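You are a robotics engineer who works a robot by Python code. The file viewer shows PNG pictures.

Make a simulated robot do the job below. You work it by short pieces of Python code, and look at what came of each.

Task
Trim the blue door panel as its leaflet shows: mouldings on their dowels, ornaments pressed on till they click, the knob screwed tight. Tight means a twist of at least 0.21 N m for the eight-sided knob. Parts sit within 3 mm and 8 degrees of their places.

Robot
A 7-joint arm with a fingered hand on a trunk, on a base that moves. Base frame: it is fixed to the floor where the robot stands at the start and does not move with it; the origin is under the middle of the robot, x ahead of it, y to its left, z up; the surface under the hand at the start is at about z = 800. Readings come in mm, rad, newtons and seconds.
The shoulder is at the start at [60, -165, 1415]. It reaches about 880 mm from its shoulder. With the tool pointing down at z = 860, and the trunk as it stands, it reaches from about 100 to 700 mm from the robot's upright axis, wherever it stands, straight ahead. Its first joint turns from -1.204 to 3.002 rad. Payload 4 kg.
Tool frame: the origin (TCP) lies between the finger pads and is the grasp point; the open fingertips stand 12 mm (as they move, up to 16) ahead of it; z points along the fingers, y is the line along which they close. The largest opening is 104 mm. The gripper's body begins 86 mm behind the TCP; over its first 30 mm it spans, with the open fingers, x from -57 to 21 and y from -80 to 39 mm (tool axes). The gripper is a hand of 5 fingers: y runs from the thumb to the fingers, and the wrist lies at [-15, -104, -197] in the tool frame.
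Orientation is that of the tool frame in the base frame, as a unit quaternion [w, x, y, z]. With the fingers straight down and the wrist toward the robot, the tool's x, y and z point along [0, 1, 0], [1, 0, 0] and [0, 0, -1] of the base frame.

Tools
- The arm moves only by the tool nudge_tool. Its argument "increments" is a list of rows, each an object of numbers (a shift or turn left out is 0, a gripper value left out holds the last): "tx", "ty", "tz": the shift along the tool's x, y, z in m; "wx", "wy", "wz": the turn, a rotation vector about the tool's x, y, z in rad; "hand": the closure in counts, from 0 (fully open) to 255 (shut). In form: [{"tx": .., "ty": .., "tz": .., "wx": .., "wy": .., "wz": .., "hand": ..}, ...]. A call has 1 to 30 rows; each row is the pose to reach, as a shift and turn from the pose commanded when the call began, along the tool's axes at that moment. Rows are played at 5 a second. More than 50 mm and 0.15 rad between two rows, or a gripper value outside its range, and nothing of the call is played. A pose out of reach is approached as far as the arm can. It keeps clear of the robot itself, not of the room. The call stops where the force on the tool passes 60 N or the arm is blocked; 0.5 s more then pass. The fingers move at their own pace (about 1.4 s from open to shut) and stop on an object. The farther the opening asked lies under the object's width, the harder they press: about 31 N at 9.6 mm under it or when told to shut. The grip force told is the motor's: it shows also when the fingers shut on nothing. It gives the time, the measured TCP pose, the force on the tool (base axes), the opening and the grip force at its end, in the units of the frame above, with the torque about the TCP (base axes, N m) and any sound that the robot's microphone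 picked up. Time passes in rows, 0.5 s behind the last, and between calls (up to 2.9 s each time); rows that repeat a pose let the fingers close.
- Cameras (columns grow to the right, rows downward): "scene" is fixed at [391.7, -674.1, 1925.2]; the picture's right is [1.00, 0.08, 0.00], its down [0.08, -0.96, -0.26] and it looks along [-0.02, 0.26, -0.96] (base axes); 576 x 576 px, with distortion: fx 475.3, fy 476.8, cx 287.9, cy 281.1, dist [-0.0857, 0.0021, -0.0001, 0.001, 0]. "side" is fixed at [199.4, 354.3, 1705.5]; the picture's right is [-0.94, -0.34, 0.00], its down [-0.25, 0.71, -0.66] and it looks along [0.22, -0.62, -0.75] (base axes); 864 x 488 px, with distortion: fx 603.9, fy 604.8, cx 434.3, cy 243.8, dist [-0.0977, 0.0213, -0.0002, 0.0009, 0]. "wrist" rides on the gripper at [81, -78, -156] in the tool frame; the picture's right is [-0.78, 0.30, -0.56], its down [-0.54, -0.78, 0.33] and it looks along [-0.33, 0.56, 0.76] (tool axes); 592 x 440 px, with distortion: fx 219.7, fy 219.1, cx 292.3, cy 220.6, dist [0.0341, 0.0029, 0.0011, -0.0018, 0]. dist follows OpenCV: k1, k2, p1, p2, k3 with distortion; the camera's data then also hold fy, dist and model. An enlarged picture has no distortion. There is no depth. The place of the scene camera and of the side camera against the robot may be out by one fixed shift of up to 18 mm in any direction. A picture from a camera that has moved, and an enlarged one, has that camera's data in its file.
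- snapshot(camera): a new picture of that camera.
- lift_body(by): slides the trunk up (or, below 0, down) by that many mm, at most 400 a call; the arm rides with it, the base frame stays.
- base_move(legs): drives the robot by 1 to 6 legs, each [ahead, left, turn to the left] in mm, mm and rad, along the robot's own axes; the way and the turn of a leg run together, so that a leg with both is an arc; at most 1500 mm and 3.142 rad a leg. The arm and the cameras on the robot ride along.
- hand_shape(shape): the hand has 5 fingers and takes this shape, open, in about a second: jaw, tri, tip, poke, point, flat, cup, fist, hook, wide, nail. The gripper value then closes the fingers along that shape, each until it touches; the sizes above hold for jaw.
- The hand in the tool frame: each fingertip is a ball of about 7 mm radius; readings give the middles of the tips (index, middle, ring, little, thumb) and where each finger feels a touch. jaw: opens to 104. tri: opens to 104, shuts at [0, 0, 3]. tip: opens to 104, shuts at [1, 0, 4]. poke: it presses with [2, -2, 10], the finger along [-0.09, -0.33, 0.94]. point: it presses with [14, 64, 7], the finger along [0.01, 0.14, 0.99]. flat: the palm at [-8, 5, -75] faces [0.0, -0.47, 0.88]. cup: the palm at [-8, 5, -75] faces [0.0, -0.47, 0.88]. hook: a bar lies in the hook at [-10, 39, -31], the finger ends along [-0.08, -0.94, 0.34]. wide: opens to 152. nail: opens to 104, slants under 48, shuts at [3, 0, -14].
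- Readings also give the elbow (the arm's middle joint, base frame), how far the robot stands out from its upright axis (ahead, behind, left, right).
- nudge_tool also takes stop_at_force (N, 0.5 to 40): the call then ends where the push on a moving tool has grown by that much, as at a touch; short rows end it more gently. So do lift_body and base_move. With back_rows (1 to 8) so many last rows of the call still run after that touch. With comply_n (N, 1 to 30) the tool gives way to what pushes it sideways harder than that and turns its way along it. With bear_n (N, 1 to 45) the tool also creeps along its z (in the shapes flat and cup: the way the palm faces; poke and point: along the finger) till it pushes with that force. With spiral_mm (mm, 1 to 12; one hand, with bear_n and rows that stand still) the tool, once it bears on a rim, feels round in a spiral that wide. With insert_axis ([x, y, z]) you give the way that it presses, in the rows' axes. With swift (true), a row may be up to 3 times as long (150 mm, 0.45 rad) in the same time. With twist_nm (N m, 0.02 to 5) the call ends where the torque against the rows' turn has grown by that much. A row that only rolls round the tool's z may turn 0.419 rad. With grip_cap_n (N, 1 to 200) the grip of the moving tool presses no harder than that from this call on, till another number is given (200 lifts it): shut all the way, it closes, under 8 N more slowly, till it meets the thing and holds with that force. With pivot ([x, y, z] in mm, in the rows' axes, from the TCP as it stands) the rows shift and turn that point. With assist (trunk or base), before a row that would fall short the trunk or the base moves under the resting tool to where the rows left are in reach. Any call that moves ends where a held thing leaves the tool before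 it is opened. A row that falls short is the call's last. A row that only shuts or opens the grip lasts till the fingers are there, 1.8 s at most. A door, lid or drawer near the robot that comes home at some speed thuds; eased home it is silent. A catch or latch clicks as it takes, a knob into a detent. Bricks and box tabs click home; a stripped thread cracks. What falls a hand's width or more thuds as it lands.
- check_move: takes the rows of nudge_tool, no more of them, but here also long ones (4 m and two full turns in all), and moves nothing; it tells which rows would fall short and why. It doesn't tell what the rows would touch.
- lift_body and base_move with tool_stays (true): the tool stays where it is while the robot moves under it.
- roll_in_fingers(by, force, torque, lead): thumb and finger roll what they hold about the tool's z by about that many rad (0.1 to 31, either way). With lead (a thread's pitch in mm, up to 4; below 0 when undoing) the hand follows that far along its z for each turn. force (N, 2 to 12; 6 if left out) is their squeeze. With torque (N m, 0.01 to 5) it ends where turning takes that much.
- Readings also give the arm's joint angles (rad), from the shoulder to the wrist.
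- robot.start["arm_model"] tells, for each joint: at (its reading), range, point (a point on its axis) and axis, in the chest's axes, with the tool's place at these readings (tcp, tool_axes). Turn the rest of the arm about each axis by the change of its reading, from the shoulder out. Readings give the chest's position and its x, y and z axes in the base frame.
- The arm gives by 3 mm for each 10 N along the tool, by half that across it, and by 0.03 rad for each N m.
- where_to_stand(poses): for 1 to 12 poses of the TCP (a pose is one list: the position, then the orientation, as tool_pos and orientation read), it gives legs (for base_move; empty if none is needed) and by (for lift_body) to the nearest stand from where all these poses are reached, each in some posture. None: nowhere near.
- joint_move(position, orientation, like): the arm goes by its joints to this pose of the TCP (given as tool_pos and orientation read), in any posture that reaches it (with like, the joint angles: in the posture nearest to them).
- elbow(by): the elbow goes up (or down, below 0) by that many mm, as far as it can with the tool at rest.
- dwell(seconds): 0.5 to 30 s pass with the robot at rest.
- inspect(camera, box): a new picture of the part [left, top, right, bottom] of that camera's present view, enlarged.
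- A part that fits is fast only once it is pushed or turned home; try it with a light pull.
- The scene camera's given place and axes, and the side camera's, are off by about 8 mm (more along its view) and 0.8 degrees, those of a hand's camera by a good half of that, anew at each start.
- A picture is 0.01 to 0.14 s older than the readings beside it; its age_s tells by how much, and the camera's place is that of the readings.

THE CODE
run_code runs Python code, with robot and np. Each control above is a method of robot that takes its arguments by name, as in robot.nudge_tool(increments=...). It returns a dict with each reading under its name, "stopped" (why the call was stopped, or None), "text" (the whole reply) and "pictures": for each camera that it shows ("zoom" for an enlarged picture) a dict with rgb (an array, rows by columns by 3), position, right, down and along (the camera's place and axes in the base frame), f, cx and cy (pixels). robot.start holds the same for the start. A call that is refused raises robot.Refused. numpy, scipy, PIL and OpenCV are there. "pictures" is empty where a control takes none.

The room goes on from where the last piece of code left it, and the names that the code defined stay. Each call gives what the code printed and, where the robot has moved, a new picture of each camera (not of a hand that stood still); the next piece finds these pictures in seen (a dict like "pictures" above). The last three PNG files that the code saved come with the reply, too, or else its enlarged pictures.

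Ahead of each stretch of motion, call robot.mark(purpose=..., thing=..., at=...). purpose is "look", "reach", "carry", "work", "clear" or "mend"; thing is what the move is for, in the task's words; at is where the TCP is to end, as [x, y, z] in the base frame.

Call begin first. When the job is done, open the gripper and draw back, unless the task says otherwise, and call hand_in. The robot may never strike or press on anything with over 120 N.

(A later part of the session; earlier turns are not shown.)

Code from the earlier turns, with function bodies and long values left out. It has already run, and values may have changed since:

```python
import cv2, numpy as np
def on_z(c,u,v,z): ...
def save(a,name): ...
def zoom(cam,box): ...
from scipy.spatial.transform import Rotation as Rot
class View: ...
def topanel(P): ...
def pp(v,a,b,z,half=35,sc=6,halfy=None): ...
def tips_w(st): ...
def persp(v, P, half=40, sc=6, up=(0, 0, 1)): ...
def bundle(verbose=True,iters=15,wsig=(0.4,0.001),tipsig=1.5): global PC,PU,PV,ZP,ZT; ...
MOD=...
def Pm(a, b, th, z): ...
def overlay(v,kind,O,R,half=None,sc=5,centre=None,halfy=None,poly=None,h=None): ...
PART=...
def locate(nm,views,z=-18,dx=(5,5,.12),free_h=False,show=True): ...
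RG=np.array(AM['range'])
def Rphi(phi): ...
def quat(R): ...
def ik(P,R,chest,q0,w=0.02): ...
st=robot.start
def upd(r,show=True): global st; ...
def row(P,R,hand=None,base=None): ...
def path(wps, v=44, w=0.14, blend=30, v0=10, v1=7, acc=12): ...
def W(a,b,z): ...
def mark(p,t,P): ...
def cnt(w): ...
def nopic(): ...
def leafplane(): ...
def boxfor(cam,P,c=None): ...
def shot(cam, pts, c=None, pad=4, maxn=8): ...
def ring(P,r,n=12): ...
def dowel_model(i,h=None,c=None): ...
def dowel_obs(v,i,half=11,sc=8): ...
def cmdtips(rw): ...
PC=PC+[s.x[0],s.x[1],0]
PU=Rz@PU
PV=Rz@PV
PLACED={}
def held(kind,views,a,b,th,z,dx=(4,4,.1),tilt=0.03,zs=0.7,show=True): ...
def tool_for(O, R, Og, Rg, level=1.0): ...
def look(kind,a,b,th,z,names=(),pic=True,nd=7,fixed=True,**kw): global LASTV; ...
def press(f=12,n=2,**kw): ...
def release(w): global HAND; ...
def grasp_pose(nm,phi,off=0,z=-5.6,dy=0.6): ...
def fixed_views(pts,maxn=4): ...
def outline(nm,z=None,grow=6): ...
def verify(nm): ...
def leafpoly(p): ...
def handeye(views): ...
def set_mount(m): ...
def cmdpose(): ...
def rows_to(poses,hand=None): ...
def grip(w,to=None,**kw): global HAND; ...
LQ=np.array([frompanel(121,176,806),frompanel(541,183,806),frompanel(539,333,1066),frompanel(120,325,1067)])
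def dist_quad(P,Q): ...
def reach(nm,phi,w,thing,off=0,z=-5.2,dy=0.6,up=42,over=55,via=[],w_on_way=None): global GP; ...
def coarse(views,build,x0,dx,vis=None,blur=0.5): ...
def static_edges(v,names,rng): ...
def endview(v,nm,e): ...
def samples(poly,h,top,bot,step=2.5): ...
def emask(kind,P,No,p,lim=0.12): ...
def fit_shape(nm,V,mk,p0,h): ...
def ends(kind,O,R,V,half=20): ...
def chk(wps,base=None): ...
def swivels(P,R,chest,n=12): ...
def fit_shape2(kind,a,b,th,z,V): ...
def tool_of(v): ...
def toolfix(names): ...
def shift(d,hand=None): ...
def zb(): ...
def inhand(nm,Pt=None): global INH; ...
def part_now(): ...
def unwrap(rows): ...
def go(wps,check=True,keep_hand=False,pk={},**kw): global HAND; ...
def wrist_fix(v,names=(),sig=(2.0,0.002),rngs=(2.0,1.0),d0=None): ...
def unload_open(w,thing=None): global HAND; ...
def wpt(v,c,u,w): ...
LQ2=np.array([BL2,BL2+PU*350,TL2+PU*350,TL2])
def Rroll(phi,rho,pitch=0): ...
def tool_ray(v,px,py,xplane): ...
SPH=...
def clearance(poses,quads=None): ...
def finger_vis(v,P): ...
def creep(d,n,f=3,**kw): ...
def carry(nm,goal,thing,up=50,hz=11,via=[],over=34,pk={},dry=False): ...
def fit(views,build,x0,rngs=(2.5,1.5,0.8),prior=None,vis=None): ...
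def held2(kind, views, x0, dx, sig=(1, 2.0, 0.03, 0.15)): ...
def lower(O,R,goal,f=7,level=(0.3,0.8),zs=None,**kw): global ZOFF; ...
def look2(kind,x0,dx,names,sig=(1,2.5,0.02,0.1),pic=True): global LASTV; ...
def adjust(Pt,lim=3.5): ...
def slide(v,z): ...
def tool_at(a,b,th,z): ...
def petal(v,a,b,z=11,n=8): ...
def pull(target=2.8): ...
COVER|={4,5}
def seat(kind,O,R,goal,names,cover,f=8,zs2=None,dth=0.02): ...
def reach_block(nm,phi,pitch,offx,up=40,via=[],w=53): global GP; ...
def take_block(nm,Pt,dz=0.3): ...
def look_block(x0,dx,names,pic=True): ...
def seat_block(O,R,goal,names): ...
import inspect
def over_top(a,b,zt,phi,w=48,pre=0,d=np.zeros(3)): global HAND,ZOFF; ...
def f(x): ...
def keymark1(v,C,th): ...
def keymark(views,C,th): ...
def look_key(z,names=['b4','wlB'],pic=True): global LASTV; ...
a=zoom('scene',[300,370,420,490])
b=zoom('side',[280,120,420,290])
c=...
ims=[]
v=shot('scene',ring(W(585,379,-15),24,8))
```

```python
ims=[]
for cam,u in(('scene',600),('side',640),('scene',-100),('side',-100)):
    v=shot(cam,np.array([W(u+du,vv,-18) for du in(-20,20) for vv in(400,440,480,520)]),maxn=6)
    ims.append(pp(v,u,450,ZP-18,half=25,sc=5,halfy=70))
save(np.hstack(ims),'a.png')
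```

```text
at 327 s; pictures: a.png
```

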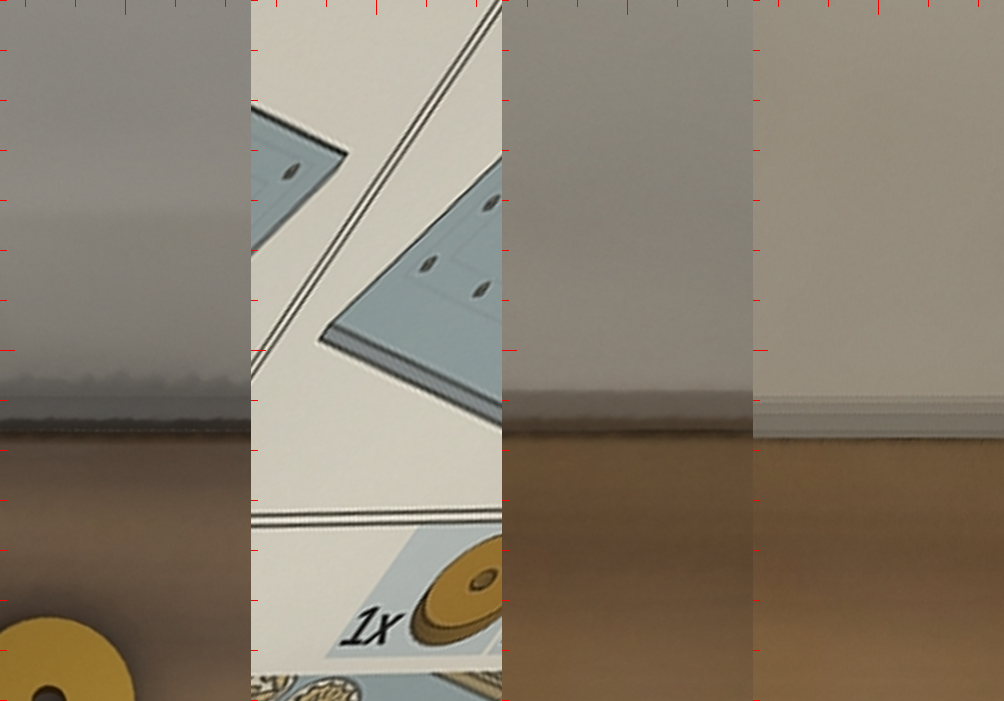

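```python
import types
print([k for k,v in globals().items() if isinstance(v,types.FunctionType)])
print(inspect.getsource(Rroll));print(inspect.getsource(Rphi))
def R2q(R):
    q=Rot.from_matrix(R).as_quat();return [float(q[3]),*map(float,q[:3])]
for rho in(10,-10):
    R=Rroll(60,rho,0);print(rho,[ (R[:,i]@PU,R[:,i]@PV,R[2,i]) for i in range(3)])
print(robot.start['arm_model'])
```

```text
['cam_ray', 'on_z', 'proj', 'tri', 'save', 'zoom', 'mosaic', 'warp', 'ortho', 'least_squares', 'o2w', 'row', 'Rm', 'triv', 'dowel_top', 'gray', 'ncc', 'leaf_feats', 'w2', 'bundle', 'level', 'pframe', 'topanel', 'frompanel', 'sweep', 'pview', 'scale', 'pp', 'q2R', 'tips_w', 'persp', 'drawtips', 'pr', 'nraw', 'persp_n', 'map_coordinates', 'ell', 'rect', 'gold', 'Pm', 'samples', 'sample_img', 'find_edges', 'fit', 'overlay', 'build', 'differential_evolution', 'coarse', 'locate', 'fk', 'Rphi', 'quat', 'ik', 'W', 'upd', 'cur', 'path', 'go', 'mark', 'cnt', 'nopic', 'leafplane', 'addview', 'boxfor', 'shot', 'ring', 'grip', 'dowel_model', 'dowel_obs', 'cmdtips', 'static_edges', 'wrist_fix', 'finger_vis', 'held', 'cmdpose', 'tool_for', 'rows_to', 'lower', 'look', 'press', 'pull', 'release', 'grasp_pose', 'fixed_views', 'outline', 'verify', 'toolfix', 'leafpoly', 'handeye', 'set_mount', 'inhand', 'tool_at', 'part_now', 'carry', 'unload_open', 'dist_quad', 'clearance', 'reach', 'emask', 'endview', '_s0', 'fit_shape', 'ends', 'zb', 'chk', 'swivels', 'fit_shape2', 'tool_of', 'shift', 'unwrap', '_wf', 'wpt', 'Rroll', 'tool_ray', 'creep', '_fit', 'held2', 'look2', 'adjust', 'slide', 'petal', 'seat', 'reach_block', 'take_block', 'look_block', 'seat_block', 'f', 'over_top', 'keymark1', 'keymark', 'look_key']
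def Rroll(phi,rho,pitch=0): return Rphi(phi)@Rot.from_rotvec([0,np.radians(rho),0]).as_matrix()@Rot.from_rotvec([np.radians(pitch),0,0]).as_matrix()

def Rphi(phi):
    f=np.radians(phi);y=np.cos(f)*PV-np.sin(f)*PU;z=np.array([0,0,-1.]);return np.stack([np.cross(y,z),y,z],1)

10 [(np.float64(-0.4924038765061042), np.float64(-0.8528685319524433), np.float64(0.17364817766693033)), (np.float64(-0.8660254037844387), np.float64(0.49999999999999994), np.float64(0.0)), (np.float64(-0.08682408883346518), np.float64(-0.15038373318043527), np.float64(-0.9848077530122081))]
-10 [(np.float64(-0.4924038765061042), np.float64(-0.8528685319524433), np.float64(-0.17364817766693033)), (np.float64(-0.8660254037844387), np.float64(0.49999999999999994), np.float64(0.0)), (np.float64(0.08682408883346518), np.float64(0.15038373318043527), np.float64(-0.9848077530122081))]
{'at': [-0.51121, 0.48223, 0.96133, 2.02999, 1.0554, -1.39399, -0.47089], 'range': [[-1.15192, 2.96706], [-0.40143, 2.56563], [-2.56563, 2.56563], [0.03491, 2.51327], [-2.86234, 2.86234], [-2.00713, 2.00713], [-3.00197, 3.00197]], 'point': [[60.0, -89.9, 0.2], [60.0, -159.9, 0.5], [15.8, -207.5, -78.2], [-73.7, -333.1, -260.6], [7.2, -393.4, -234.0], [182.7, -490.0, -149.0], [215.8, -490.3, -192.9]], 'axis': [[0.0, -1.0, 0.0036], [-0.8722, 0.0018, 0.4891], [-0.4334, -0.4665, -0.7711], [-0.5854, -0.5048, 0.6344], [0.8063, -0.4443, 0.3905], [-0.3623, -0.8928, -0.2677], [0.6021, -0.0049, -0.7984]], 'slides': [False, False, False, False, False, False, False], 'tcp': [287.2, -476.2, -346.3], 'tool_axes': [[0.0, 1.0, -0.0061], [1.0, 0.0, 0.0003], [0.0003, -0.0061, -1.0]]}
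at 327 s; pictures: none, as the robot has not moved
```

```python
Rp=Rroll(60,-10);Gp=W(584.7,378.5,-25)
poses=[[*map(float,Gp),*quat(Rp)],[*map(float,W(0,-158,-5)),*quat(Rroll(80,-10))],[*map(float,W(326,-182,0)),*quat(Rphi(76))]]
print(robot.where_to_stand(poses=poses)['text'])
```

```text
legs: [[75.0, -225.0, 0.0]]
by: 0.0
at 327 s; pictures: scene, wrist, side
```

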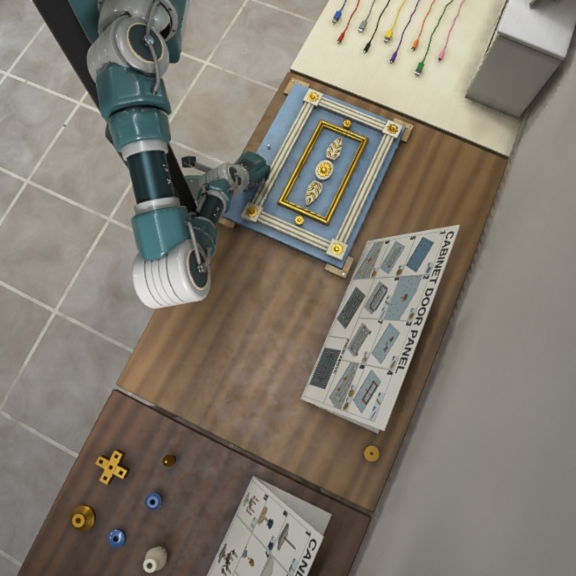

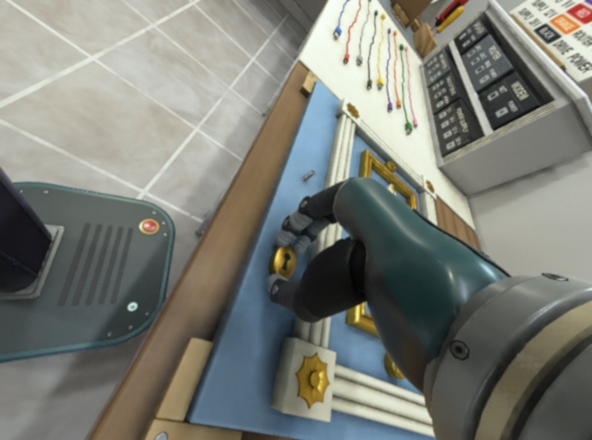

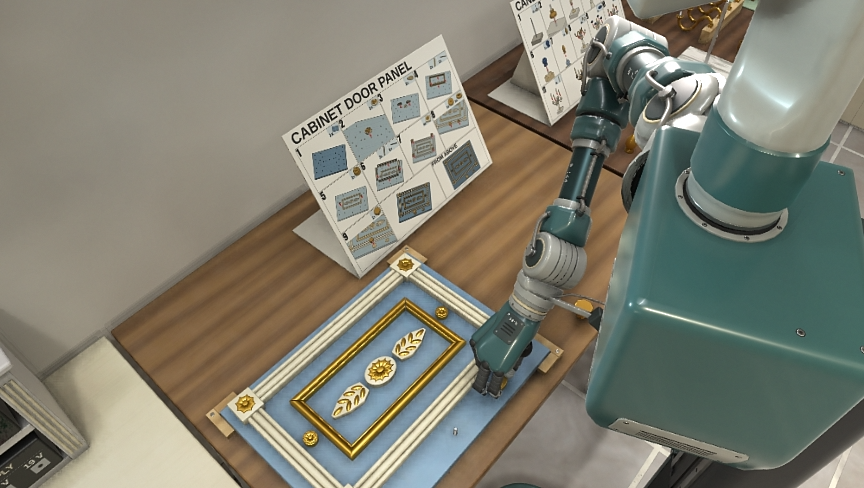

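```python
ch0=np.array(st['chest position']);print(ch0,st['joint angles'])
def stand(du,dv,z): return np.r_[(ch0+PU*du+PV*dv)[:2],z]
def margin(q): return np.minimum(q-RG[:,0],RG[:,1]-q)
for du,dv,z in[(250,35,1200),(280,35,1220),(300,35,1235),(280,35,1180)]:
    ch=stand(du,dv,z);print(du,dv,z,'shoulder',topanel(ch+[60,-160,0]))
    for nm,P,R in[('plate',Gp,Rp),('screw',W(0,-158,-5),Rroll(80,-10)),('knob',W(326,-182,0),Rphi(76)),('knob',W(326,-182,0),Rphi(121)),('kscrew',W(0,-158,25),Rphi(90))]:
        o=swivels(P,R,ch,8)
        d=np.linalg.norm(P+R@[-15,-104,-197]-ch-[60,-160,0])
        if not o: print('  ',nm,'none',d);continue
        q,e=max(o,key=lambda t:margin(t[0]).min());print('  ',nm,'d %.0f'%d,q,'m %.2f'%margin(q).min(),'elbow',(e-[0,0,ZP]).round())
```

```text
[  57.2  -25.3 1326.5] [0.759, 1.197, -2.026, 2.231, -0.223, -0.407, 0.874]
250 35 1200 shoulder [ 457.88 -243.8  1200.  ]
   plate d 627 [ 1.21  1.04 -1.75  0.77 -0.61  0.72  1.63] m 0.73 elbow [660.  21. 313.]
   screw d 409 [ 0.83  0.03 -1.64  1.93  0.26 -1.41  0.77] m 0.43 elbow [361. -14. 150.]
   knob none 193.18917776105607
   knob none 230.08805003197523
   kscrew d 401 [ 1.06  0.11 -1.67  1.96  0.63 -1.12  0.75] m 0.51 elbow [368.  39. 215.]
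280 35 1220 shoulder [ 487.88 -243.8  1220.  ]
   plate d 625 [ 1.19  1.   -1.78  0.79 -0.6   0.65  1.65] m 0.75 elbow [678.  28. 325.]
   screw d 444 [ 0.8  -0.04 -1.63  1.79  0.25 -1.34  0.74] m 0.37 elbow [372. -29. 164.]
   knob none 218.24947771690955
   knob d 254 [ 0.7   1.05 -1.65  2.47  0.83 -0.81 -0.32] m 0.04 elbow [711. -30. 258.]
   kscrew d 435 [ 1.02  0.04 -1.67  1.83  0.62 -1.08  0.7 ] m 0.44 elbow [378.  24. 223.]
300 35 1235 shoulder [ 507.88 -243.8  1235.  ]
   plate d 625 [ 1.18  0.96 -1.79  0.78 -0.59  0.61  1.66] m 0.75 elbow [688.  33. 332.]
   screw d 469 [ 0.78 -0.08 -1.63  1.69  0.23 -1.28  0.72] m 0.32 elbow [380. -40. 175.]
   knob none 238.07401772297857
   knob d 273 [ 0.68  0.96 -1.64  2.41  0.8  -0.82 -0.29] m 0.10 elbow [710. -25. 253.]
   kscrew d 459 [ 0.99 -0.01 -1.66  1.73  0.61 -1.05  0.66] m 0.39 elbow [385.  13. 229.]
280 35 1180 shoulder [ 487.88 -243.8  1180.  ]
   plate d 611 [ 0.85  1.02 -0.93  0.9   1.81 -0.87 -1.18] m 0.87 elbow [697.  -1. 246.]
   screw d 427 [ 0.85 -0.05 -1.59  1.86  0.31 -1.43  0.74] m 0.35 elbow [362. -19. 139.]
   knob none 181.3603348411731
   knob none 223.37683131038014
   kscrew d 421 [ 1.08  0.03 -1.61  1.89  0.69 -1.15  0.71] m 0.43 elbow [371.  33. 202.]
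at 327 s; pictures: none, as the robot has not moved
```

```python
P0,R0=cmdpose();S0=W(335,75,185);Rs=Rroll(60,-10)
wps=[(P0+[0,0,45],R0,cnt(42)),(S0,Rs,cnt(42))]
print(chk(wps),clearance(path(wps)))
mark('clear','keyhole plate',P0+[0,0,45])
upd(robot.nudge_tool(increments=[dict(tz=0.0008,hand=cnt(41))]));HAND=cnt(41)
mark('reach','backplate',W(585,378,-25))
go(wps,pk=dict(blend=30))
upd(robot.hand_shape(shape='nail'));HAND=0;print(st['fingertips'])
V=fixed_views(outline('key'));x,(O,R)=held('key',V,110,-158,np.pi,0,dx=(2,2,.08),zs=1)
C,ths=keymark(V,W(110,-158,9.9),np.pi);print(topanel(C)-[0,0,ZP])
save(np.hstack([overlay(v,'key',O,R,half=26,sc=6) for v in V]),'q.png')
```

```text
(13, 'every row is in reach') (169, 12, 0, 0)
t329 uvz(110.1 -159.1 12.2) phi 86.1 tilt(-2.0 0.2) F[0.3, 1.4, 1.5] T[-0.05, 0.06, 0.0] w44.0 g0.1 | touch: [-, -, -, -, [4.3, -33.4, 12.3]] ; joints allow a turn about the tool's z of: [2.967, -0.524]
t332 uvz(335.9 75.1 185.3) phi 60.1 tilt(4.9 8.7) F[-0.6, 0.1, -0.2] T[0.01, 0.0, -0.02] w41.7 g0.1 | joints allow a turn about the tool's z of: [0.0, -2.967]
t333 uvz(335.7 75.1 185.4) phi 60.1 tilt(4.9 8.7) F[0.6, 0.6, 0.4] T[-0.02, 0.03, -0.02] w94.4 g0.1 | 
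[[0.3, 53.7, 4.3], [-8.7, -4.3, -43.3], [-25.8, -7.7, -54.8], [-37.3, -9.2, -61.2], [0.0, -59.4, 2.4]]
held uv [ 110.02 -157.97] th 180.40 z 0.05 tilt [ 0.15 -0.84] ([68, 67], 0.0) sd [0.1  0.12 0.61 0.14 1.06 0.86]
   side [ 110.6 -157.9    9.9] th 179.8 len 15.2 area 63
[ 110.6 -157.9    9.9]
at 333 s; pictures: scene, wrist, side, q.png
```

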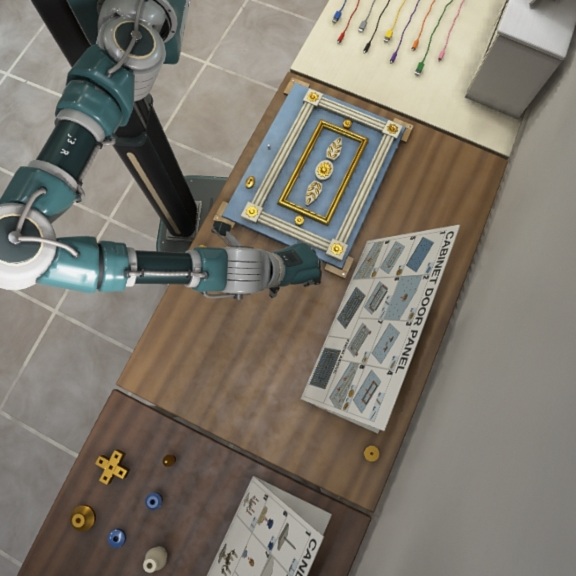

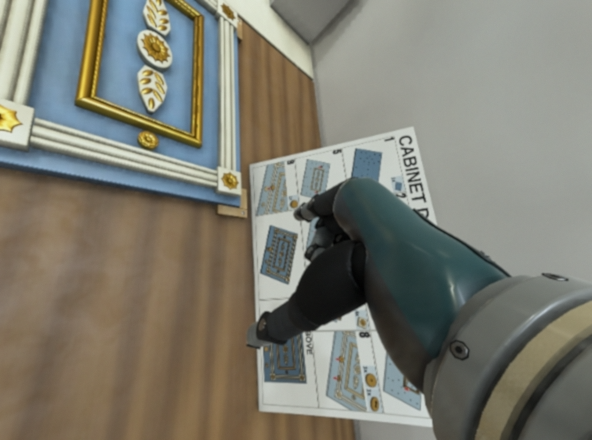

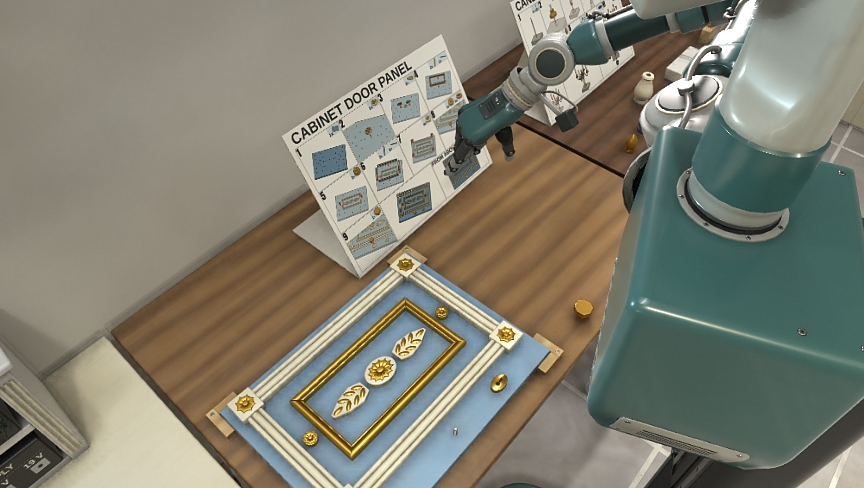

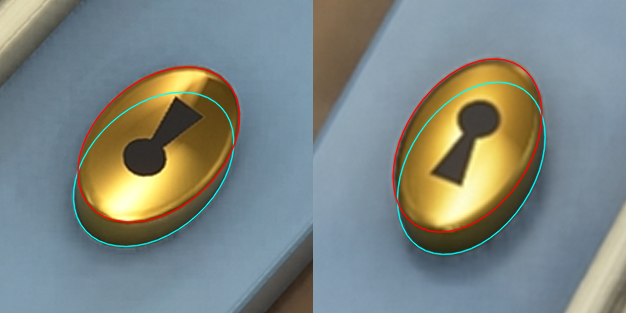

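```python
print(st['joint angles'],topanel(np.array(st['elbow']))-[0,0,ZP],st['chest position'])
c=robot.snapshot(camera='side')['pictures']['side'];t=View('side',[c]).tiles()[0]
for q in[(690,68),(645,100),(632,148),(712,52)]: print(q,topanel(on_z(t,*q,ZP-18) if on_z.__code__.co_argcount==4 else on_z(t,q,ZP-18)))
```

```text
[1.059, 1.895, -1.611, 2.079, 1.824, -0.41, -0.827] [ 544.39 -236.26  549.67] [55.8, -27.0, 1326.1]
(690, 68) [1213.71   15.73  800.73]
(645, 100) [993.76  39.4  800.73]
(632, 148) [802.07 -26.44 800.73]
(712, 52) [1336.18    3.51  800.73]
at 335 s; pictures: none, as the robot has not moved
```

```python
d=PU*280+PV*35;mark('reach','backplate',W(585,378,-25))
upd(robot.base_move(legs=[[float(d[0]),float(d[1]),0.0]]));print(st['text'].split('robot x')[1][:60],st['stopped'])
assert not st['stopped']
upd(robot.lift_body(by=-112));print(st['chest position'],topanel(np.array(st['elbow']))-[0,0,ZP])
```

```text
t338 uvz(616.6 112.4 186.9) phi 60.1 tilt(4.9 8.7) F[-0.8, 1.3, 0.4] T[0.0, -0.02, 0.0] w94.1 g0.1 | 
, y, heading: [-10.3, -299.1, 0.001]
stands out: [402.0, 240 None
t340 uvz(616.6 113.3 75.6) phi 60.1 tilt(4.9 8.7) F[0.3, 0.4, -0.1] T[0.0, -0.02, -0.01] w94.1 g0.0 | 
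[-9.2, -304.3, 1214.6] [ 828.18 -196.96  436.77]
at 340 s; pictures: scene, wrist, side
```

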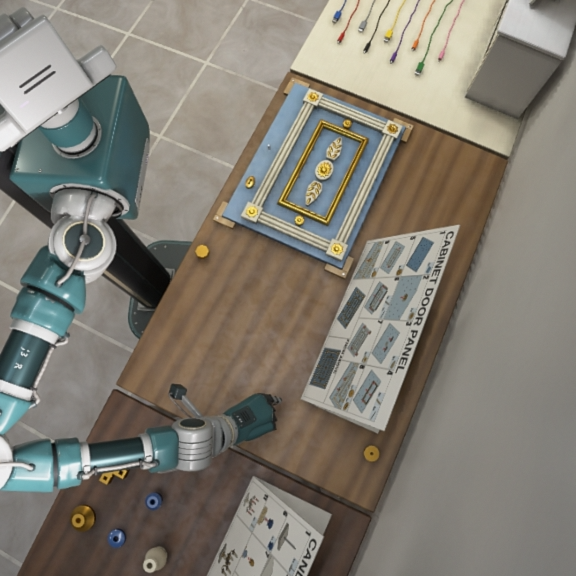

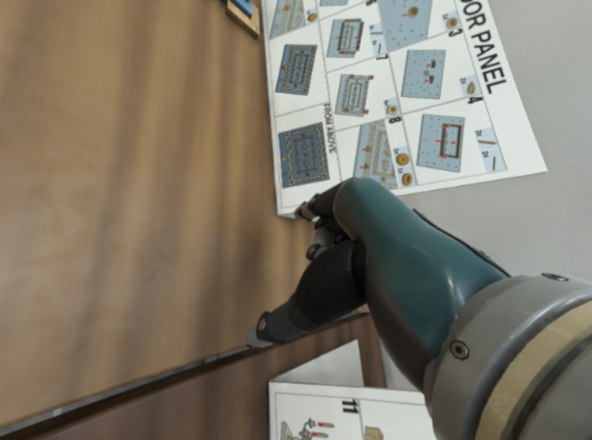

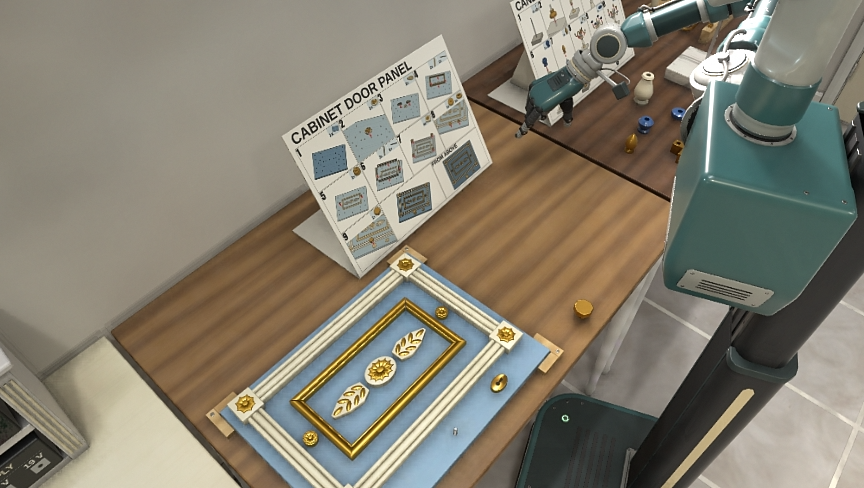

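```python
tw_=tips_w(st)[[0,4]];V=fixed_views(np.vstack([ring(p,14,6) for p in tw_]))
ims=[]
for v in V:
    im,pr=persp(v,tw_.mean(0),80,3)
    for p in tw_: cv2.circle(im,tuple(np.round(pr(p[None])[0][0]).astype(int)),21,(255,0,0),1)
    ims.append(im)
save(np.hstack(ims),'q.png')
Rp=Rroll(60,-10)
wps=[(W(612,200,45),Rp,cnt(46)),(W(600,290,25),Rp,cnt(44)),(W(586,372,10),Rp,cnt(44)),(W(585,378,-20),Rp,cnt(44))]
ps=path(wps,blend=25);q=np.array(st['joint angles']);ch=np.array(st['chest position'])
for P,R,h in ps:
    q,e,pts=ik(P,R,ch,q);el=pts[3];C=P+SPH[:,:3]@R.T;w_=C[7];fa=np.array([w_+(el-w_)*k for k in(.2,.4,.6,.8,1)])
    c1=dist_quad(np.vstack([C,fa]),LQ)-np.r_[SPH[:,3],[45]*5];c2=dist_quad(np.vstack([C,fa]),LQ2)-np.r_[SPH[:,3],[45]*5]
    print((topanel(P)-[0,0,ZP]).round(),'e%.1f'%e,'own %.0f(%d) nb %.0f(%d)'%(c1.min(),c1.argmin(),c2.min(),c2.argmin()),'wall %.0f'%(441-max(topanel(c)[1]+r for c,r in zip(C,SPH[:,3]))),(topanel(el)-[0,0,ZP]).round(),q.round(2))
print(chk(wps))
```

```text
[616. 123.  72.] e0.0 own 83(0) nb 128(2) wall 267 [ 826. -188.  435.] [ 1.07  1.86 -1.62  2.04  1.86 -0.41 -0.86]
[615. 143.  65.] e0.0 own 62(0) nb 118(4) wall 246 [ 824. -170.  425.] [ 1.08  1.8  -1.61  1.97  1.87 -0.42 -0.87]
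[613. 175.  54.] e0.0 own 34(0) nb 97(4) wall 214 [ 818. -143.  410.] [ 1.09  1.71 -1.61  1.86  1.91 -0.44 -0.9 ]
[610. 217.  41.] e0.0 own 14(0) nb 78(5) wall 173 [ 806. -109.  391.] [ 1.1   1.59 -1.6   1.71  1.96 -0.48 -0.95]
[604. 259.  32.] e0.0 own 17(3) nb 59(7) wall 131 [789. -76. 374.] [ 1.11  1.47 -1.58  1.54  2.01 -0.52 -1.01]
[598. 301.  23.] e0.0 own 37(3) nb 31(7) wall 88 [767. -44. 356.] [ 1.11  1.35 -1.55  1.36  2.07 -0.57 -1.08]
[591. 343.  15.] e0.0 own 52(4) nb 20(7) wall 47 [739. -14. 338.] [ 1.12  1.21 -1.52  1.15  2.13 -0.64 -1.16]
[586. 370.   4.] e0.0 own 55(8) nb 25(7) wall 19 [712.   8. 322.] [ 1.11  1.1  -1.49  0.97  2.17 -0.69 -1.24]
[585. 377. -13.] e0.0 own 47(8) nb 30(10) wall 13 [700.  15. 310.] [ 1.07  1.05 -1.47  0.89  2.21 -0.7  -1.31]
[585. 378. -20.] e0.0 own 45(8) nb 29(10) wall 11 [695.  17. 306.] [ 1.06  1.03 -1.46  0.86  2.22 -0.7  -1.33]
(11, 'every row is in reach')
at 343 s; pictures: scene, wrist, side, q.png
```

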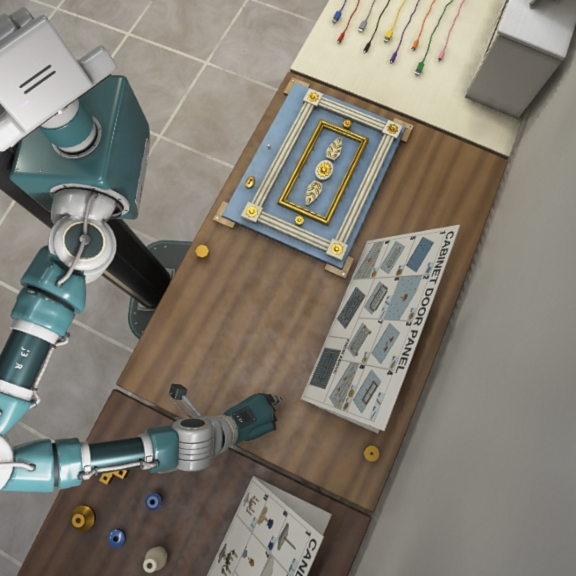

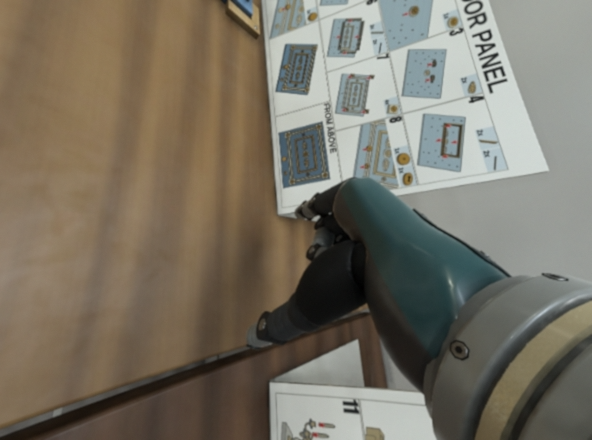

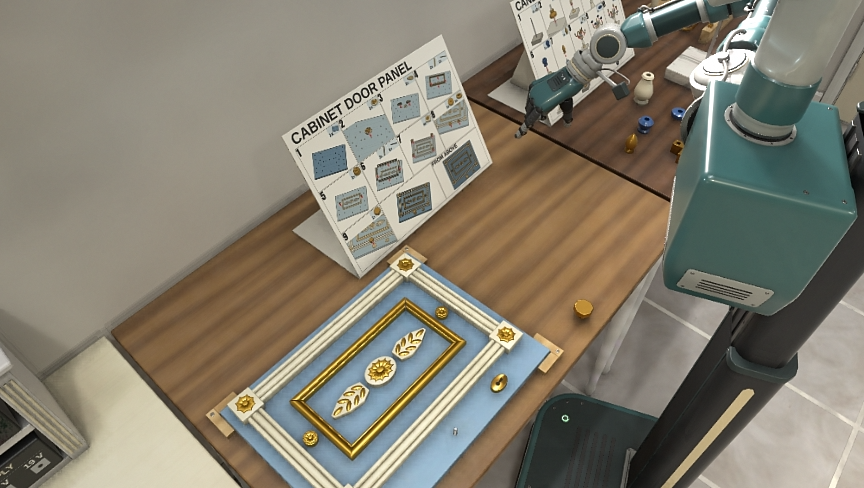

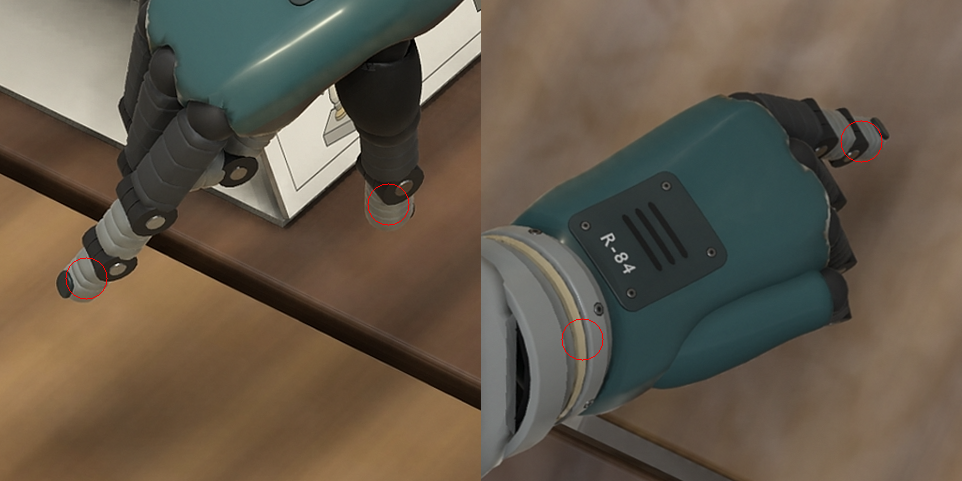

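```python
mark('reach','backplate',W(585,378,-22))
go([(W(614,200,45),Rp,cnt(44)),(W(601,290,28),Rp,cnt(44)),(W(586,366,17),Rp,cnt(44)),(W(585,375,5),Rp,cnt(44))],pk=dict(blend=25,v1=4))
print(st['fingertips'],[topanel(p)-[0,0,ZP] for p in tips_w(st)[[0,4]]],topanel(np.array(st['elbow']))-[0,0,ZP])
Pt,v=toolfix(['plate'])
z=zoom('wrist',[225,215,343,308]);save(z['rgb'],'z.png')
z=zoom('scene',[330,410,420,500]);save(z['rgb'],'z2.png')
```

```text
t346 uvz(584.4 374.7 6.9) phi 60.1 tilt(4.9 8.7) F[-0.4, 0.0, -0.2] T[-0.02, -0.03, -0.05] w44.1 g0.1 | joints allow a turn about the tool's z of: [0.349, -0.524]
[[2.8, 28.9, -14.7], [-10.1, -4.2, -47.7], [-25.8, -7.7, -54.8], [-36.2, -8.1, -62.3], [0.9, -29.4, -14.9]] [array([556.76, 384.49,  20.89]), array([608.2 , 357.  ,  21.35])] [712.64   8.52 324.17]
wrist fix: dowels [] edges 45 med 0.05 [-0.39 -0.64  3.41  0.13 -0.15 -0.  ]
tcp by camera [581.37 377.13   3.48] cam reading [582.9  375.2    5.97] commanded [585.06 374.6    4.6 ]
at 346 s; pictures: scene, wrist, side, z.png, z2.png
```

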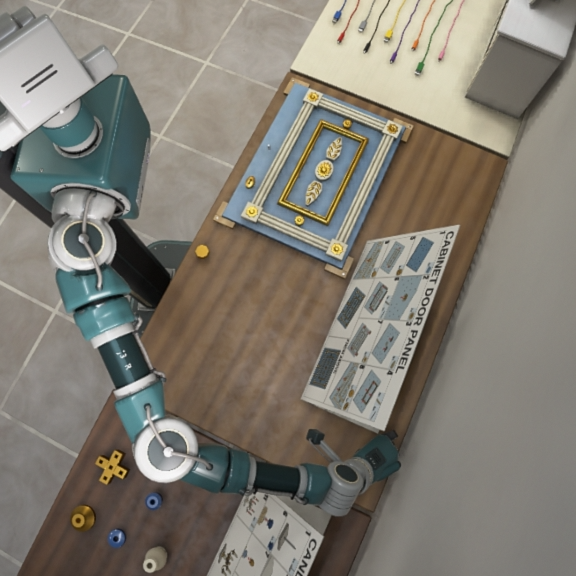

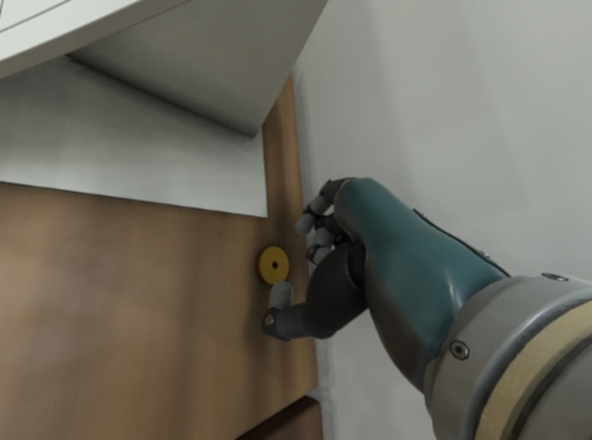

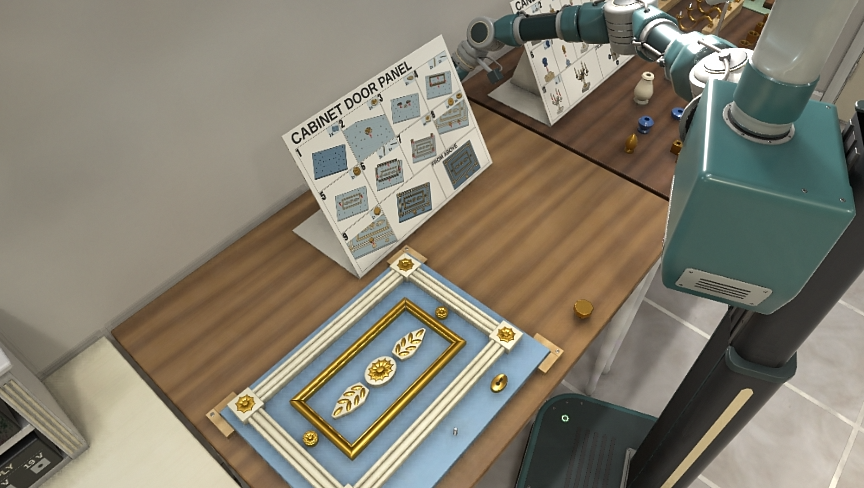

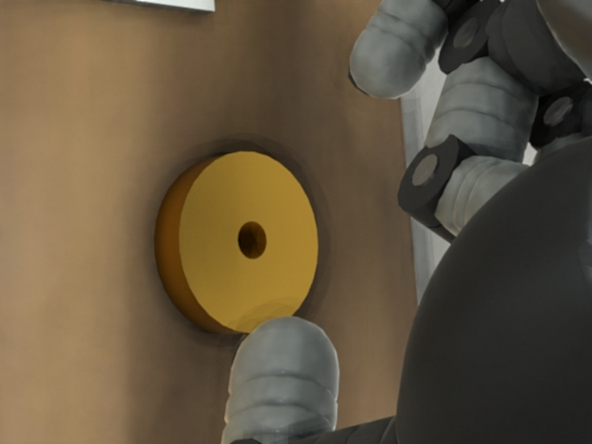

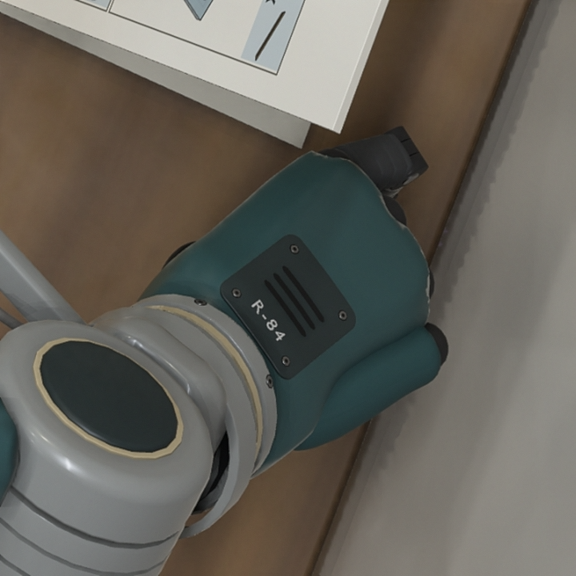

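```python
c=robot.snapshot(camera='wrist')['pictures']['wrist'];vw=shot('wrist',ring(W(584.7,378.5,-15),26,10),c,maxn=8)
pl=MOD['plate'][0]
def build(x): return (pl*x[4],x[3],1,1,*Pm(x[0],x[1],0,x[2]))
x=coarse([vw],build,[585,377,-17,7,1],[4,4,3,3,1e-3],vis=finger_vis)
x,q,sd=fit([vw],build,x,rngs=(1.2,.8,.6),prior=lambda y:[(y[4]-1)*100,(y[2]+17)*0.02],vis=finger_vis);print(x,q,sd)
O,R=Pm(x[0],x[1],0,x[2]);save(overlay(vw,'plate',O,R,half=26,sc=10,h=x[3]),'q.png')
P0,R0=tool_of(vw);print('tool',topanel(P0)-[0,0,ZP],'plate in tool',R0.T@(O-P0))
```

```text
[586.22 376.26 -18.07   8.02   1.  ] ([61], 0.0) [0.09 0.42 0.66 0.22 0.  ]
tool [582.9  375.2    5.97] plate in tool [ 1.58 -2.35 24.13]
at 346 s; pictures: q.png
```

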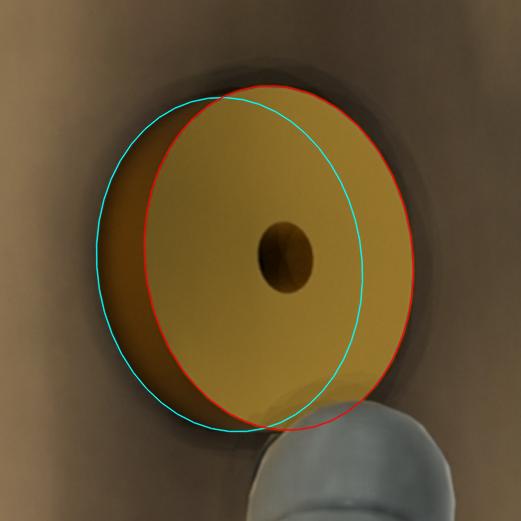

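```python
MOD['plate']=(pl,8.0,1,1);PART['plate']=['plate',584.65,377.95,0]
Pc,Rc=base=cmdpose();mid=P0+R0@np.array([1.85,-.25,-14.8]);tgt=O+[0,0,7.0];d=tgt-mid;print(topanel(PC+d)-[0,0,PC[2]])
zt=Rc[:,2]
rows=[row(Pc+d*[.6,.6,.3],Rc,None,base),row(Pc+(d-zt*14),Rc,None,base),row(Pc+(d-zt*8),Rc,None,base),row(Pc+(d-zt*4.5),Rc,None,base)]
upd(robot.nudge_tool(increments=rows))
def plate_rel(pic=True,x0=None):
    c=robot.snapshot(camera='wrist')['pictures']['wrist'];x0=x0 or [586,376.3,-18];vw=shot('wrist',ring(W(x0[0],x0[1],x0[2]+3),26,10),c,maxn=8)
    def build(x): return (pl,8.,1,1,*Pm(x[0],x[1],0,x[2]))
    x=coarse([vw],build,x0,[4,4,1.5],vis=finger_vis);x,q,sd=fit([vw],build,x,rngs=(1.2,.8,.6),prior=lambda y:[(y[2]-x0[2])*0.3],vis=finger_vis)
    O,R=Pm(x[0],x[1],0,x[2]);P0,R0=tool_of(vw);print(x,q,sd,'tool',topanel(P0)-[0,0,ZP],'plate in tool',R0.T@(O-P0))
    if pic: save(overlay(vw,'plate',O,R,half=36,sc=7),'q.png')
    return O,P0,R0,vw
O,P0,R0,vw=plate_rel();mid=P0+R0@np.array([1.85,-.25,-14.8]);print('mid-plate',topanel(mid)-topanel(O))
```

```text
[  5.27   4.95 -31.31]
t347 uvz(590.2 381.1 -21.4) phi 60.1 tilt(4.8 8.6) F[-0.6, -0.3, -0.4] T[-0.02, 0.01, -0.02] w44.1 g0.0 | joints allow a turn about the tool's z of: [0.349, -0.349]
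[585.75 377.18 -17.87] ([64], 0.01) [0.09 0.32 0.37] tool [588.97 380.88 -22.21] plate in tool [ 4.    0.94 -5.11]
mid-plate [ 1.26 -0.21  9.91]
at 347 s; pictures: scene, wrist, side, q.png
```

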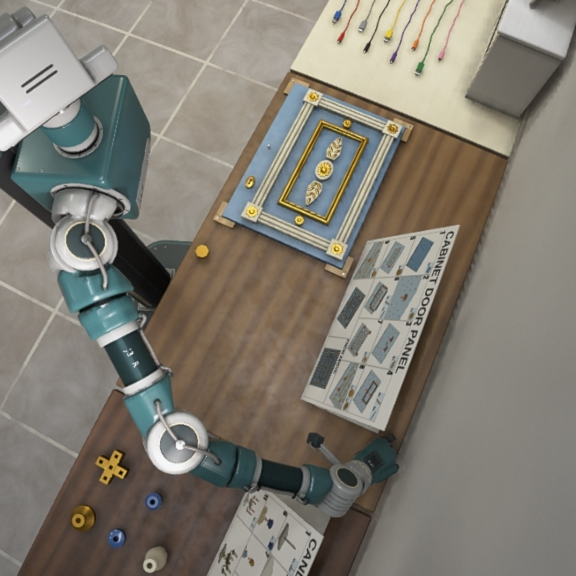

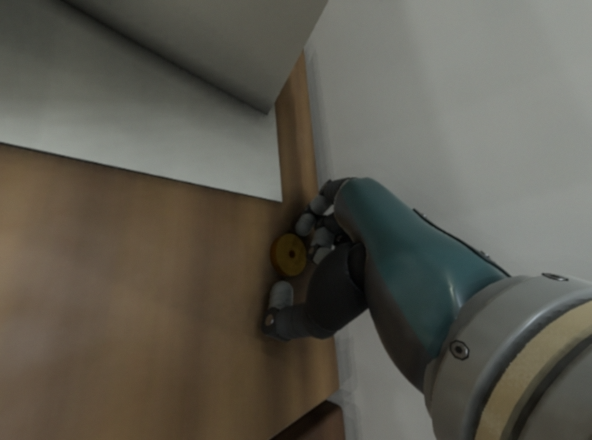

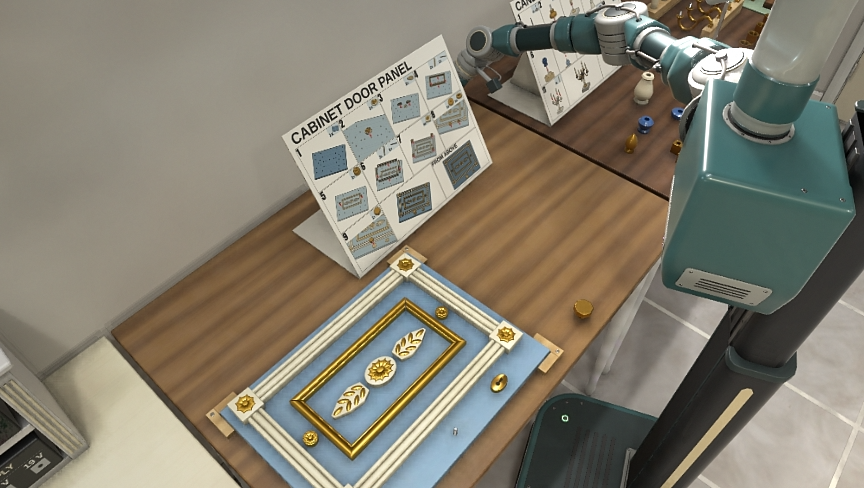

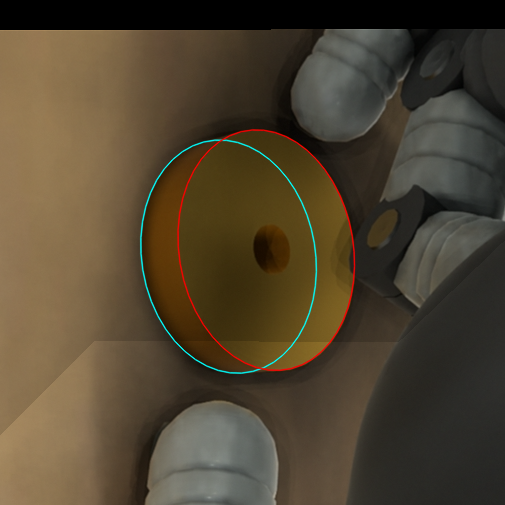

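```python
Pc,Rc=base=cmdpose();r_=row(Pc-PU*1.3-PV*0.2,Rc,None,base)
upd(robot.nudge_tool(increments=[r_,r_,r_],bear_n=3));print(st['fingertips'])
O,P0,R0,vw=plate_rel();mid=P0+R0@np.array([1.85,-.25,-14.8]);print('mid-plate',topanel(mid)-topanel(O))
```

```text
t348 uvz(589.6 380.2 -25.9) phi 60.1 tilt(4.8 8.6) F[-0.8, 0.7, 1.5] T[0.05, 0.0, 0.06] w43.8 g0.0 | mean force: [-0.26, 0.17, 2.01] ; touch: [[4.9, 25.9, -7.1], -, -, -, -] ; joints allow a turn about the tool's z of: [0.349, -0.349]
[[0.7, 28.3, -15.0], [-10.1, -4.2, -47.7], [-25.8, -7.7, -54.8], [-36.2, -8.1, -62.3], [0.9, -29.4, -14.9]]
[586.39 377.37 -18.43] ([53], 0.02) [0.11 0.38 0.45] tool [588.06 381.35 -25.63] plate in tool [ 2.99 -0.51 -7.83]
mid-plate [-0.22  0.07  7.07]
at 349 s; pictures: scene, wrist, side, q.png
```

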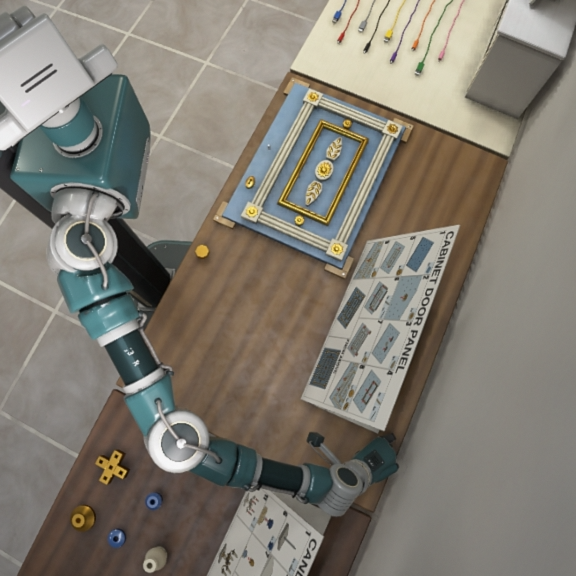

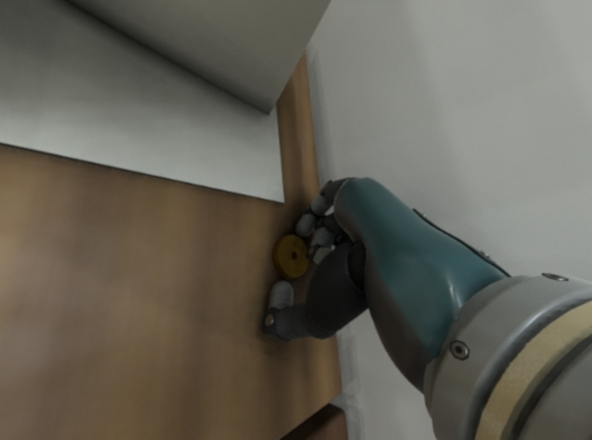

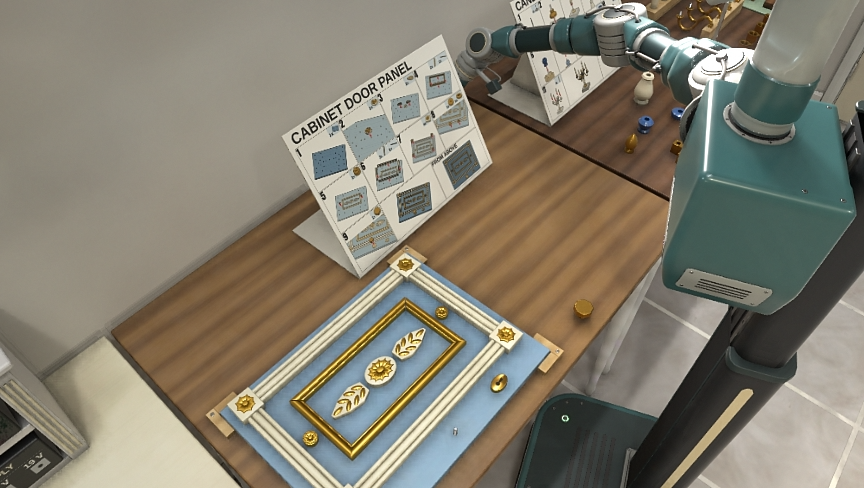

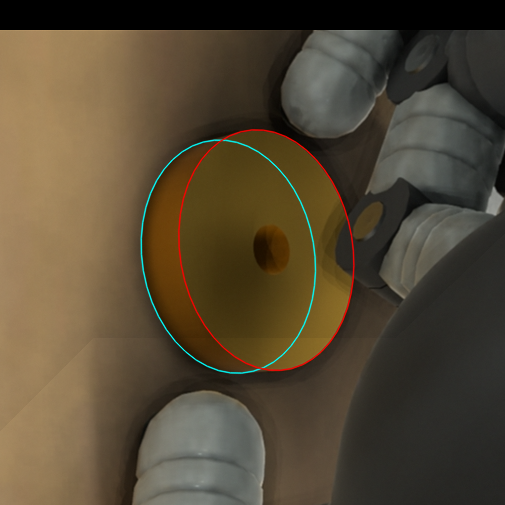

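```python
upd(robot.nudge_tool(increments=[dict(hand=255),dict(hand=255)],bear_n=3,grip_cap_n=7));HAND=255;print(st['fingertips'])
O,P0,R0,vw=plate_rel()
z=zoom('wrist',[240,215,338,300]);save(z['rgb'],'z.png')
```

```text
t350 uvz(589.3 380.4 -25.7) phi 60.1 tilt(4.9 8.7) F[0.9, 0.5, 3.2] T[0.05, 0.0, -0.04] w28.9 g7.0 | mean force: [1.2, 0.15, 2.66] ; touch: [[4.8, 17.1, -12.2], -, -, -, [0.6, -16.8, -13.6]] ; joints allow a turn about the tool's z of: [0.349, -0.349]
[[1.7, 21.4, -14.3], [-8.7, -3.3, -53.6], [-24.6, -7.2, -61.7], [-36.1, -8.1, -66.5], [1.5, -23.6, -15.4]]
[586.72 376.02 -18.21] ([38], 0.01) [0.15 0.46 0.54] tool [587.68 381.63 -25.46] plate in tool [ 4.03 -1.95 -8.07]
at 350 s; pictures: scene, wrist, side, q.png, z.png
```

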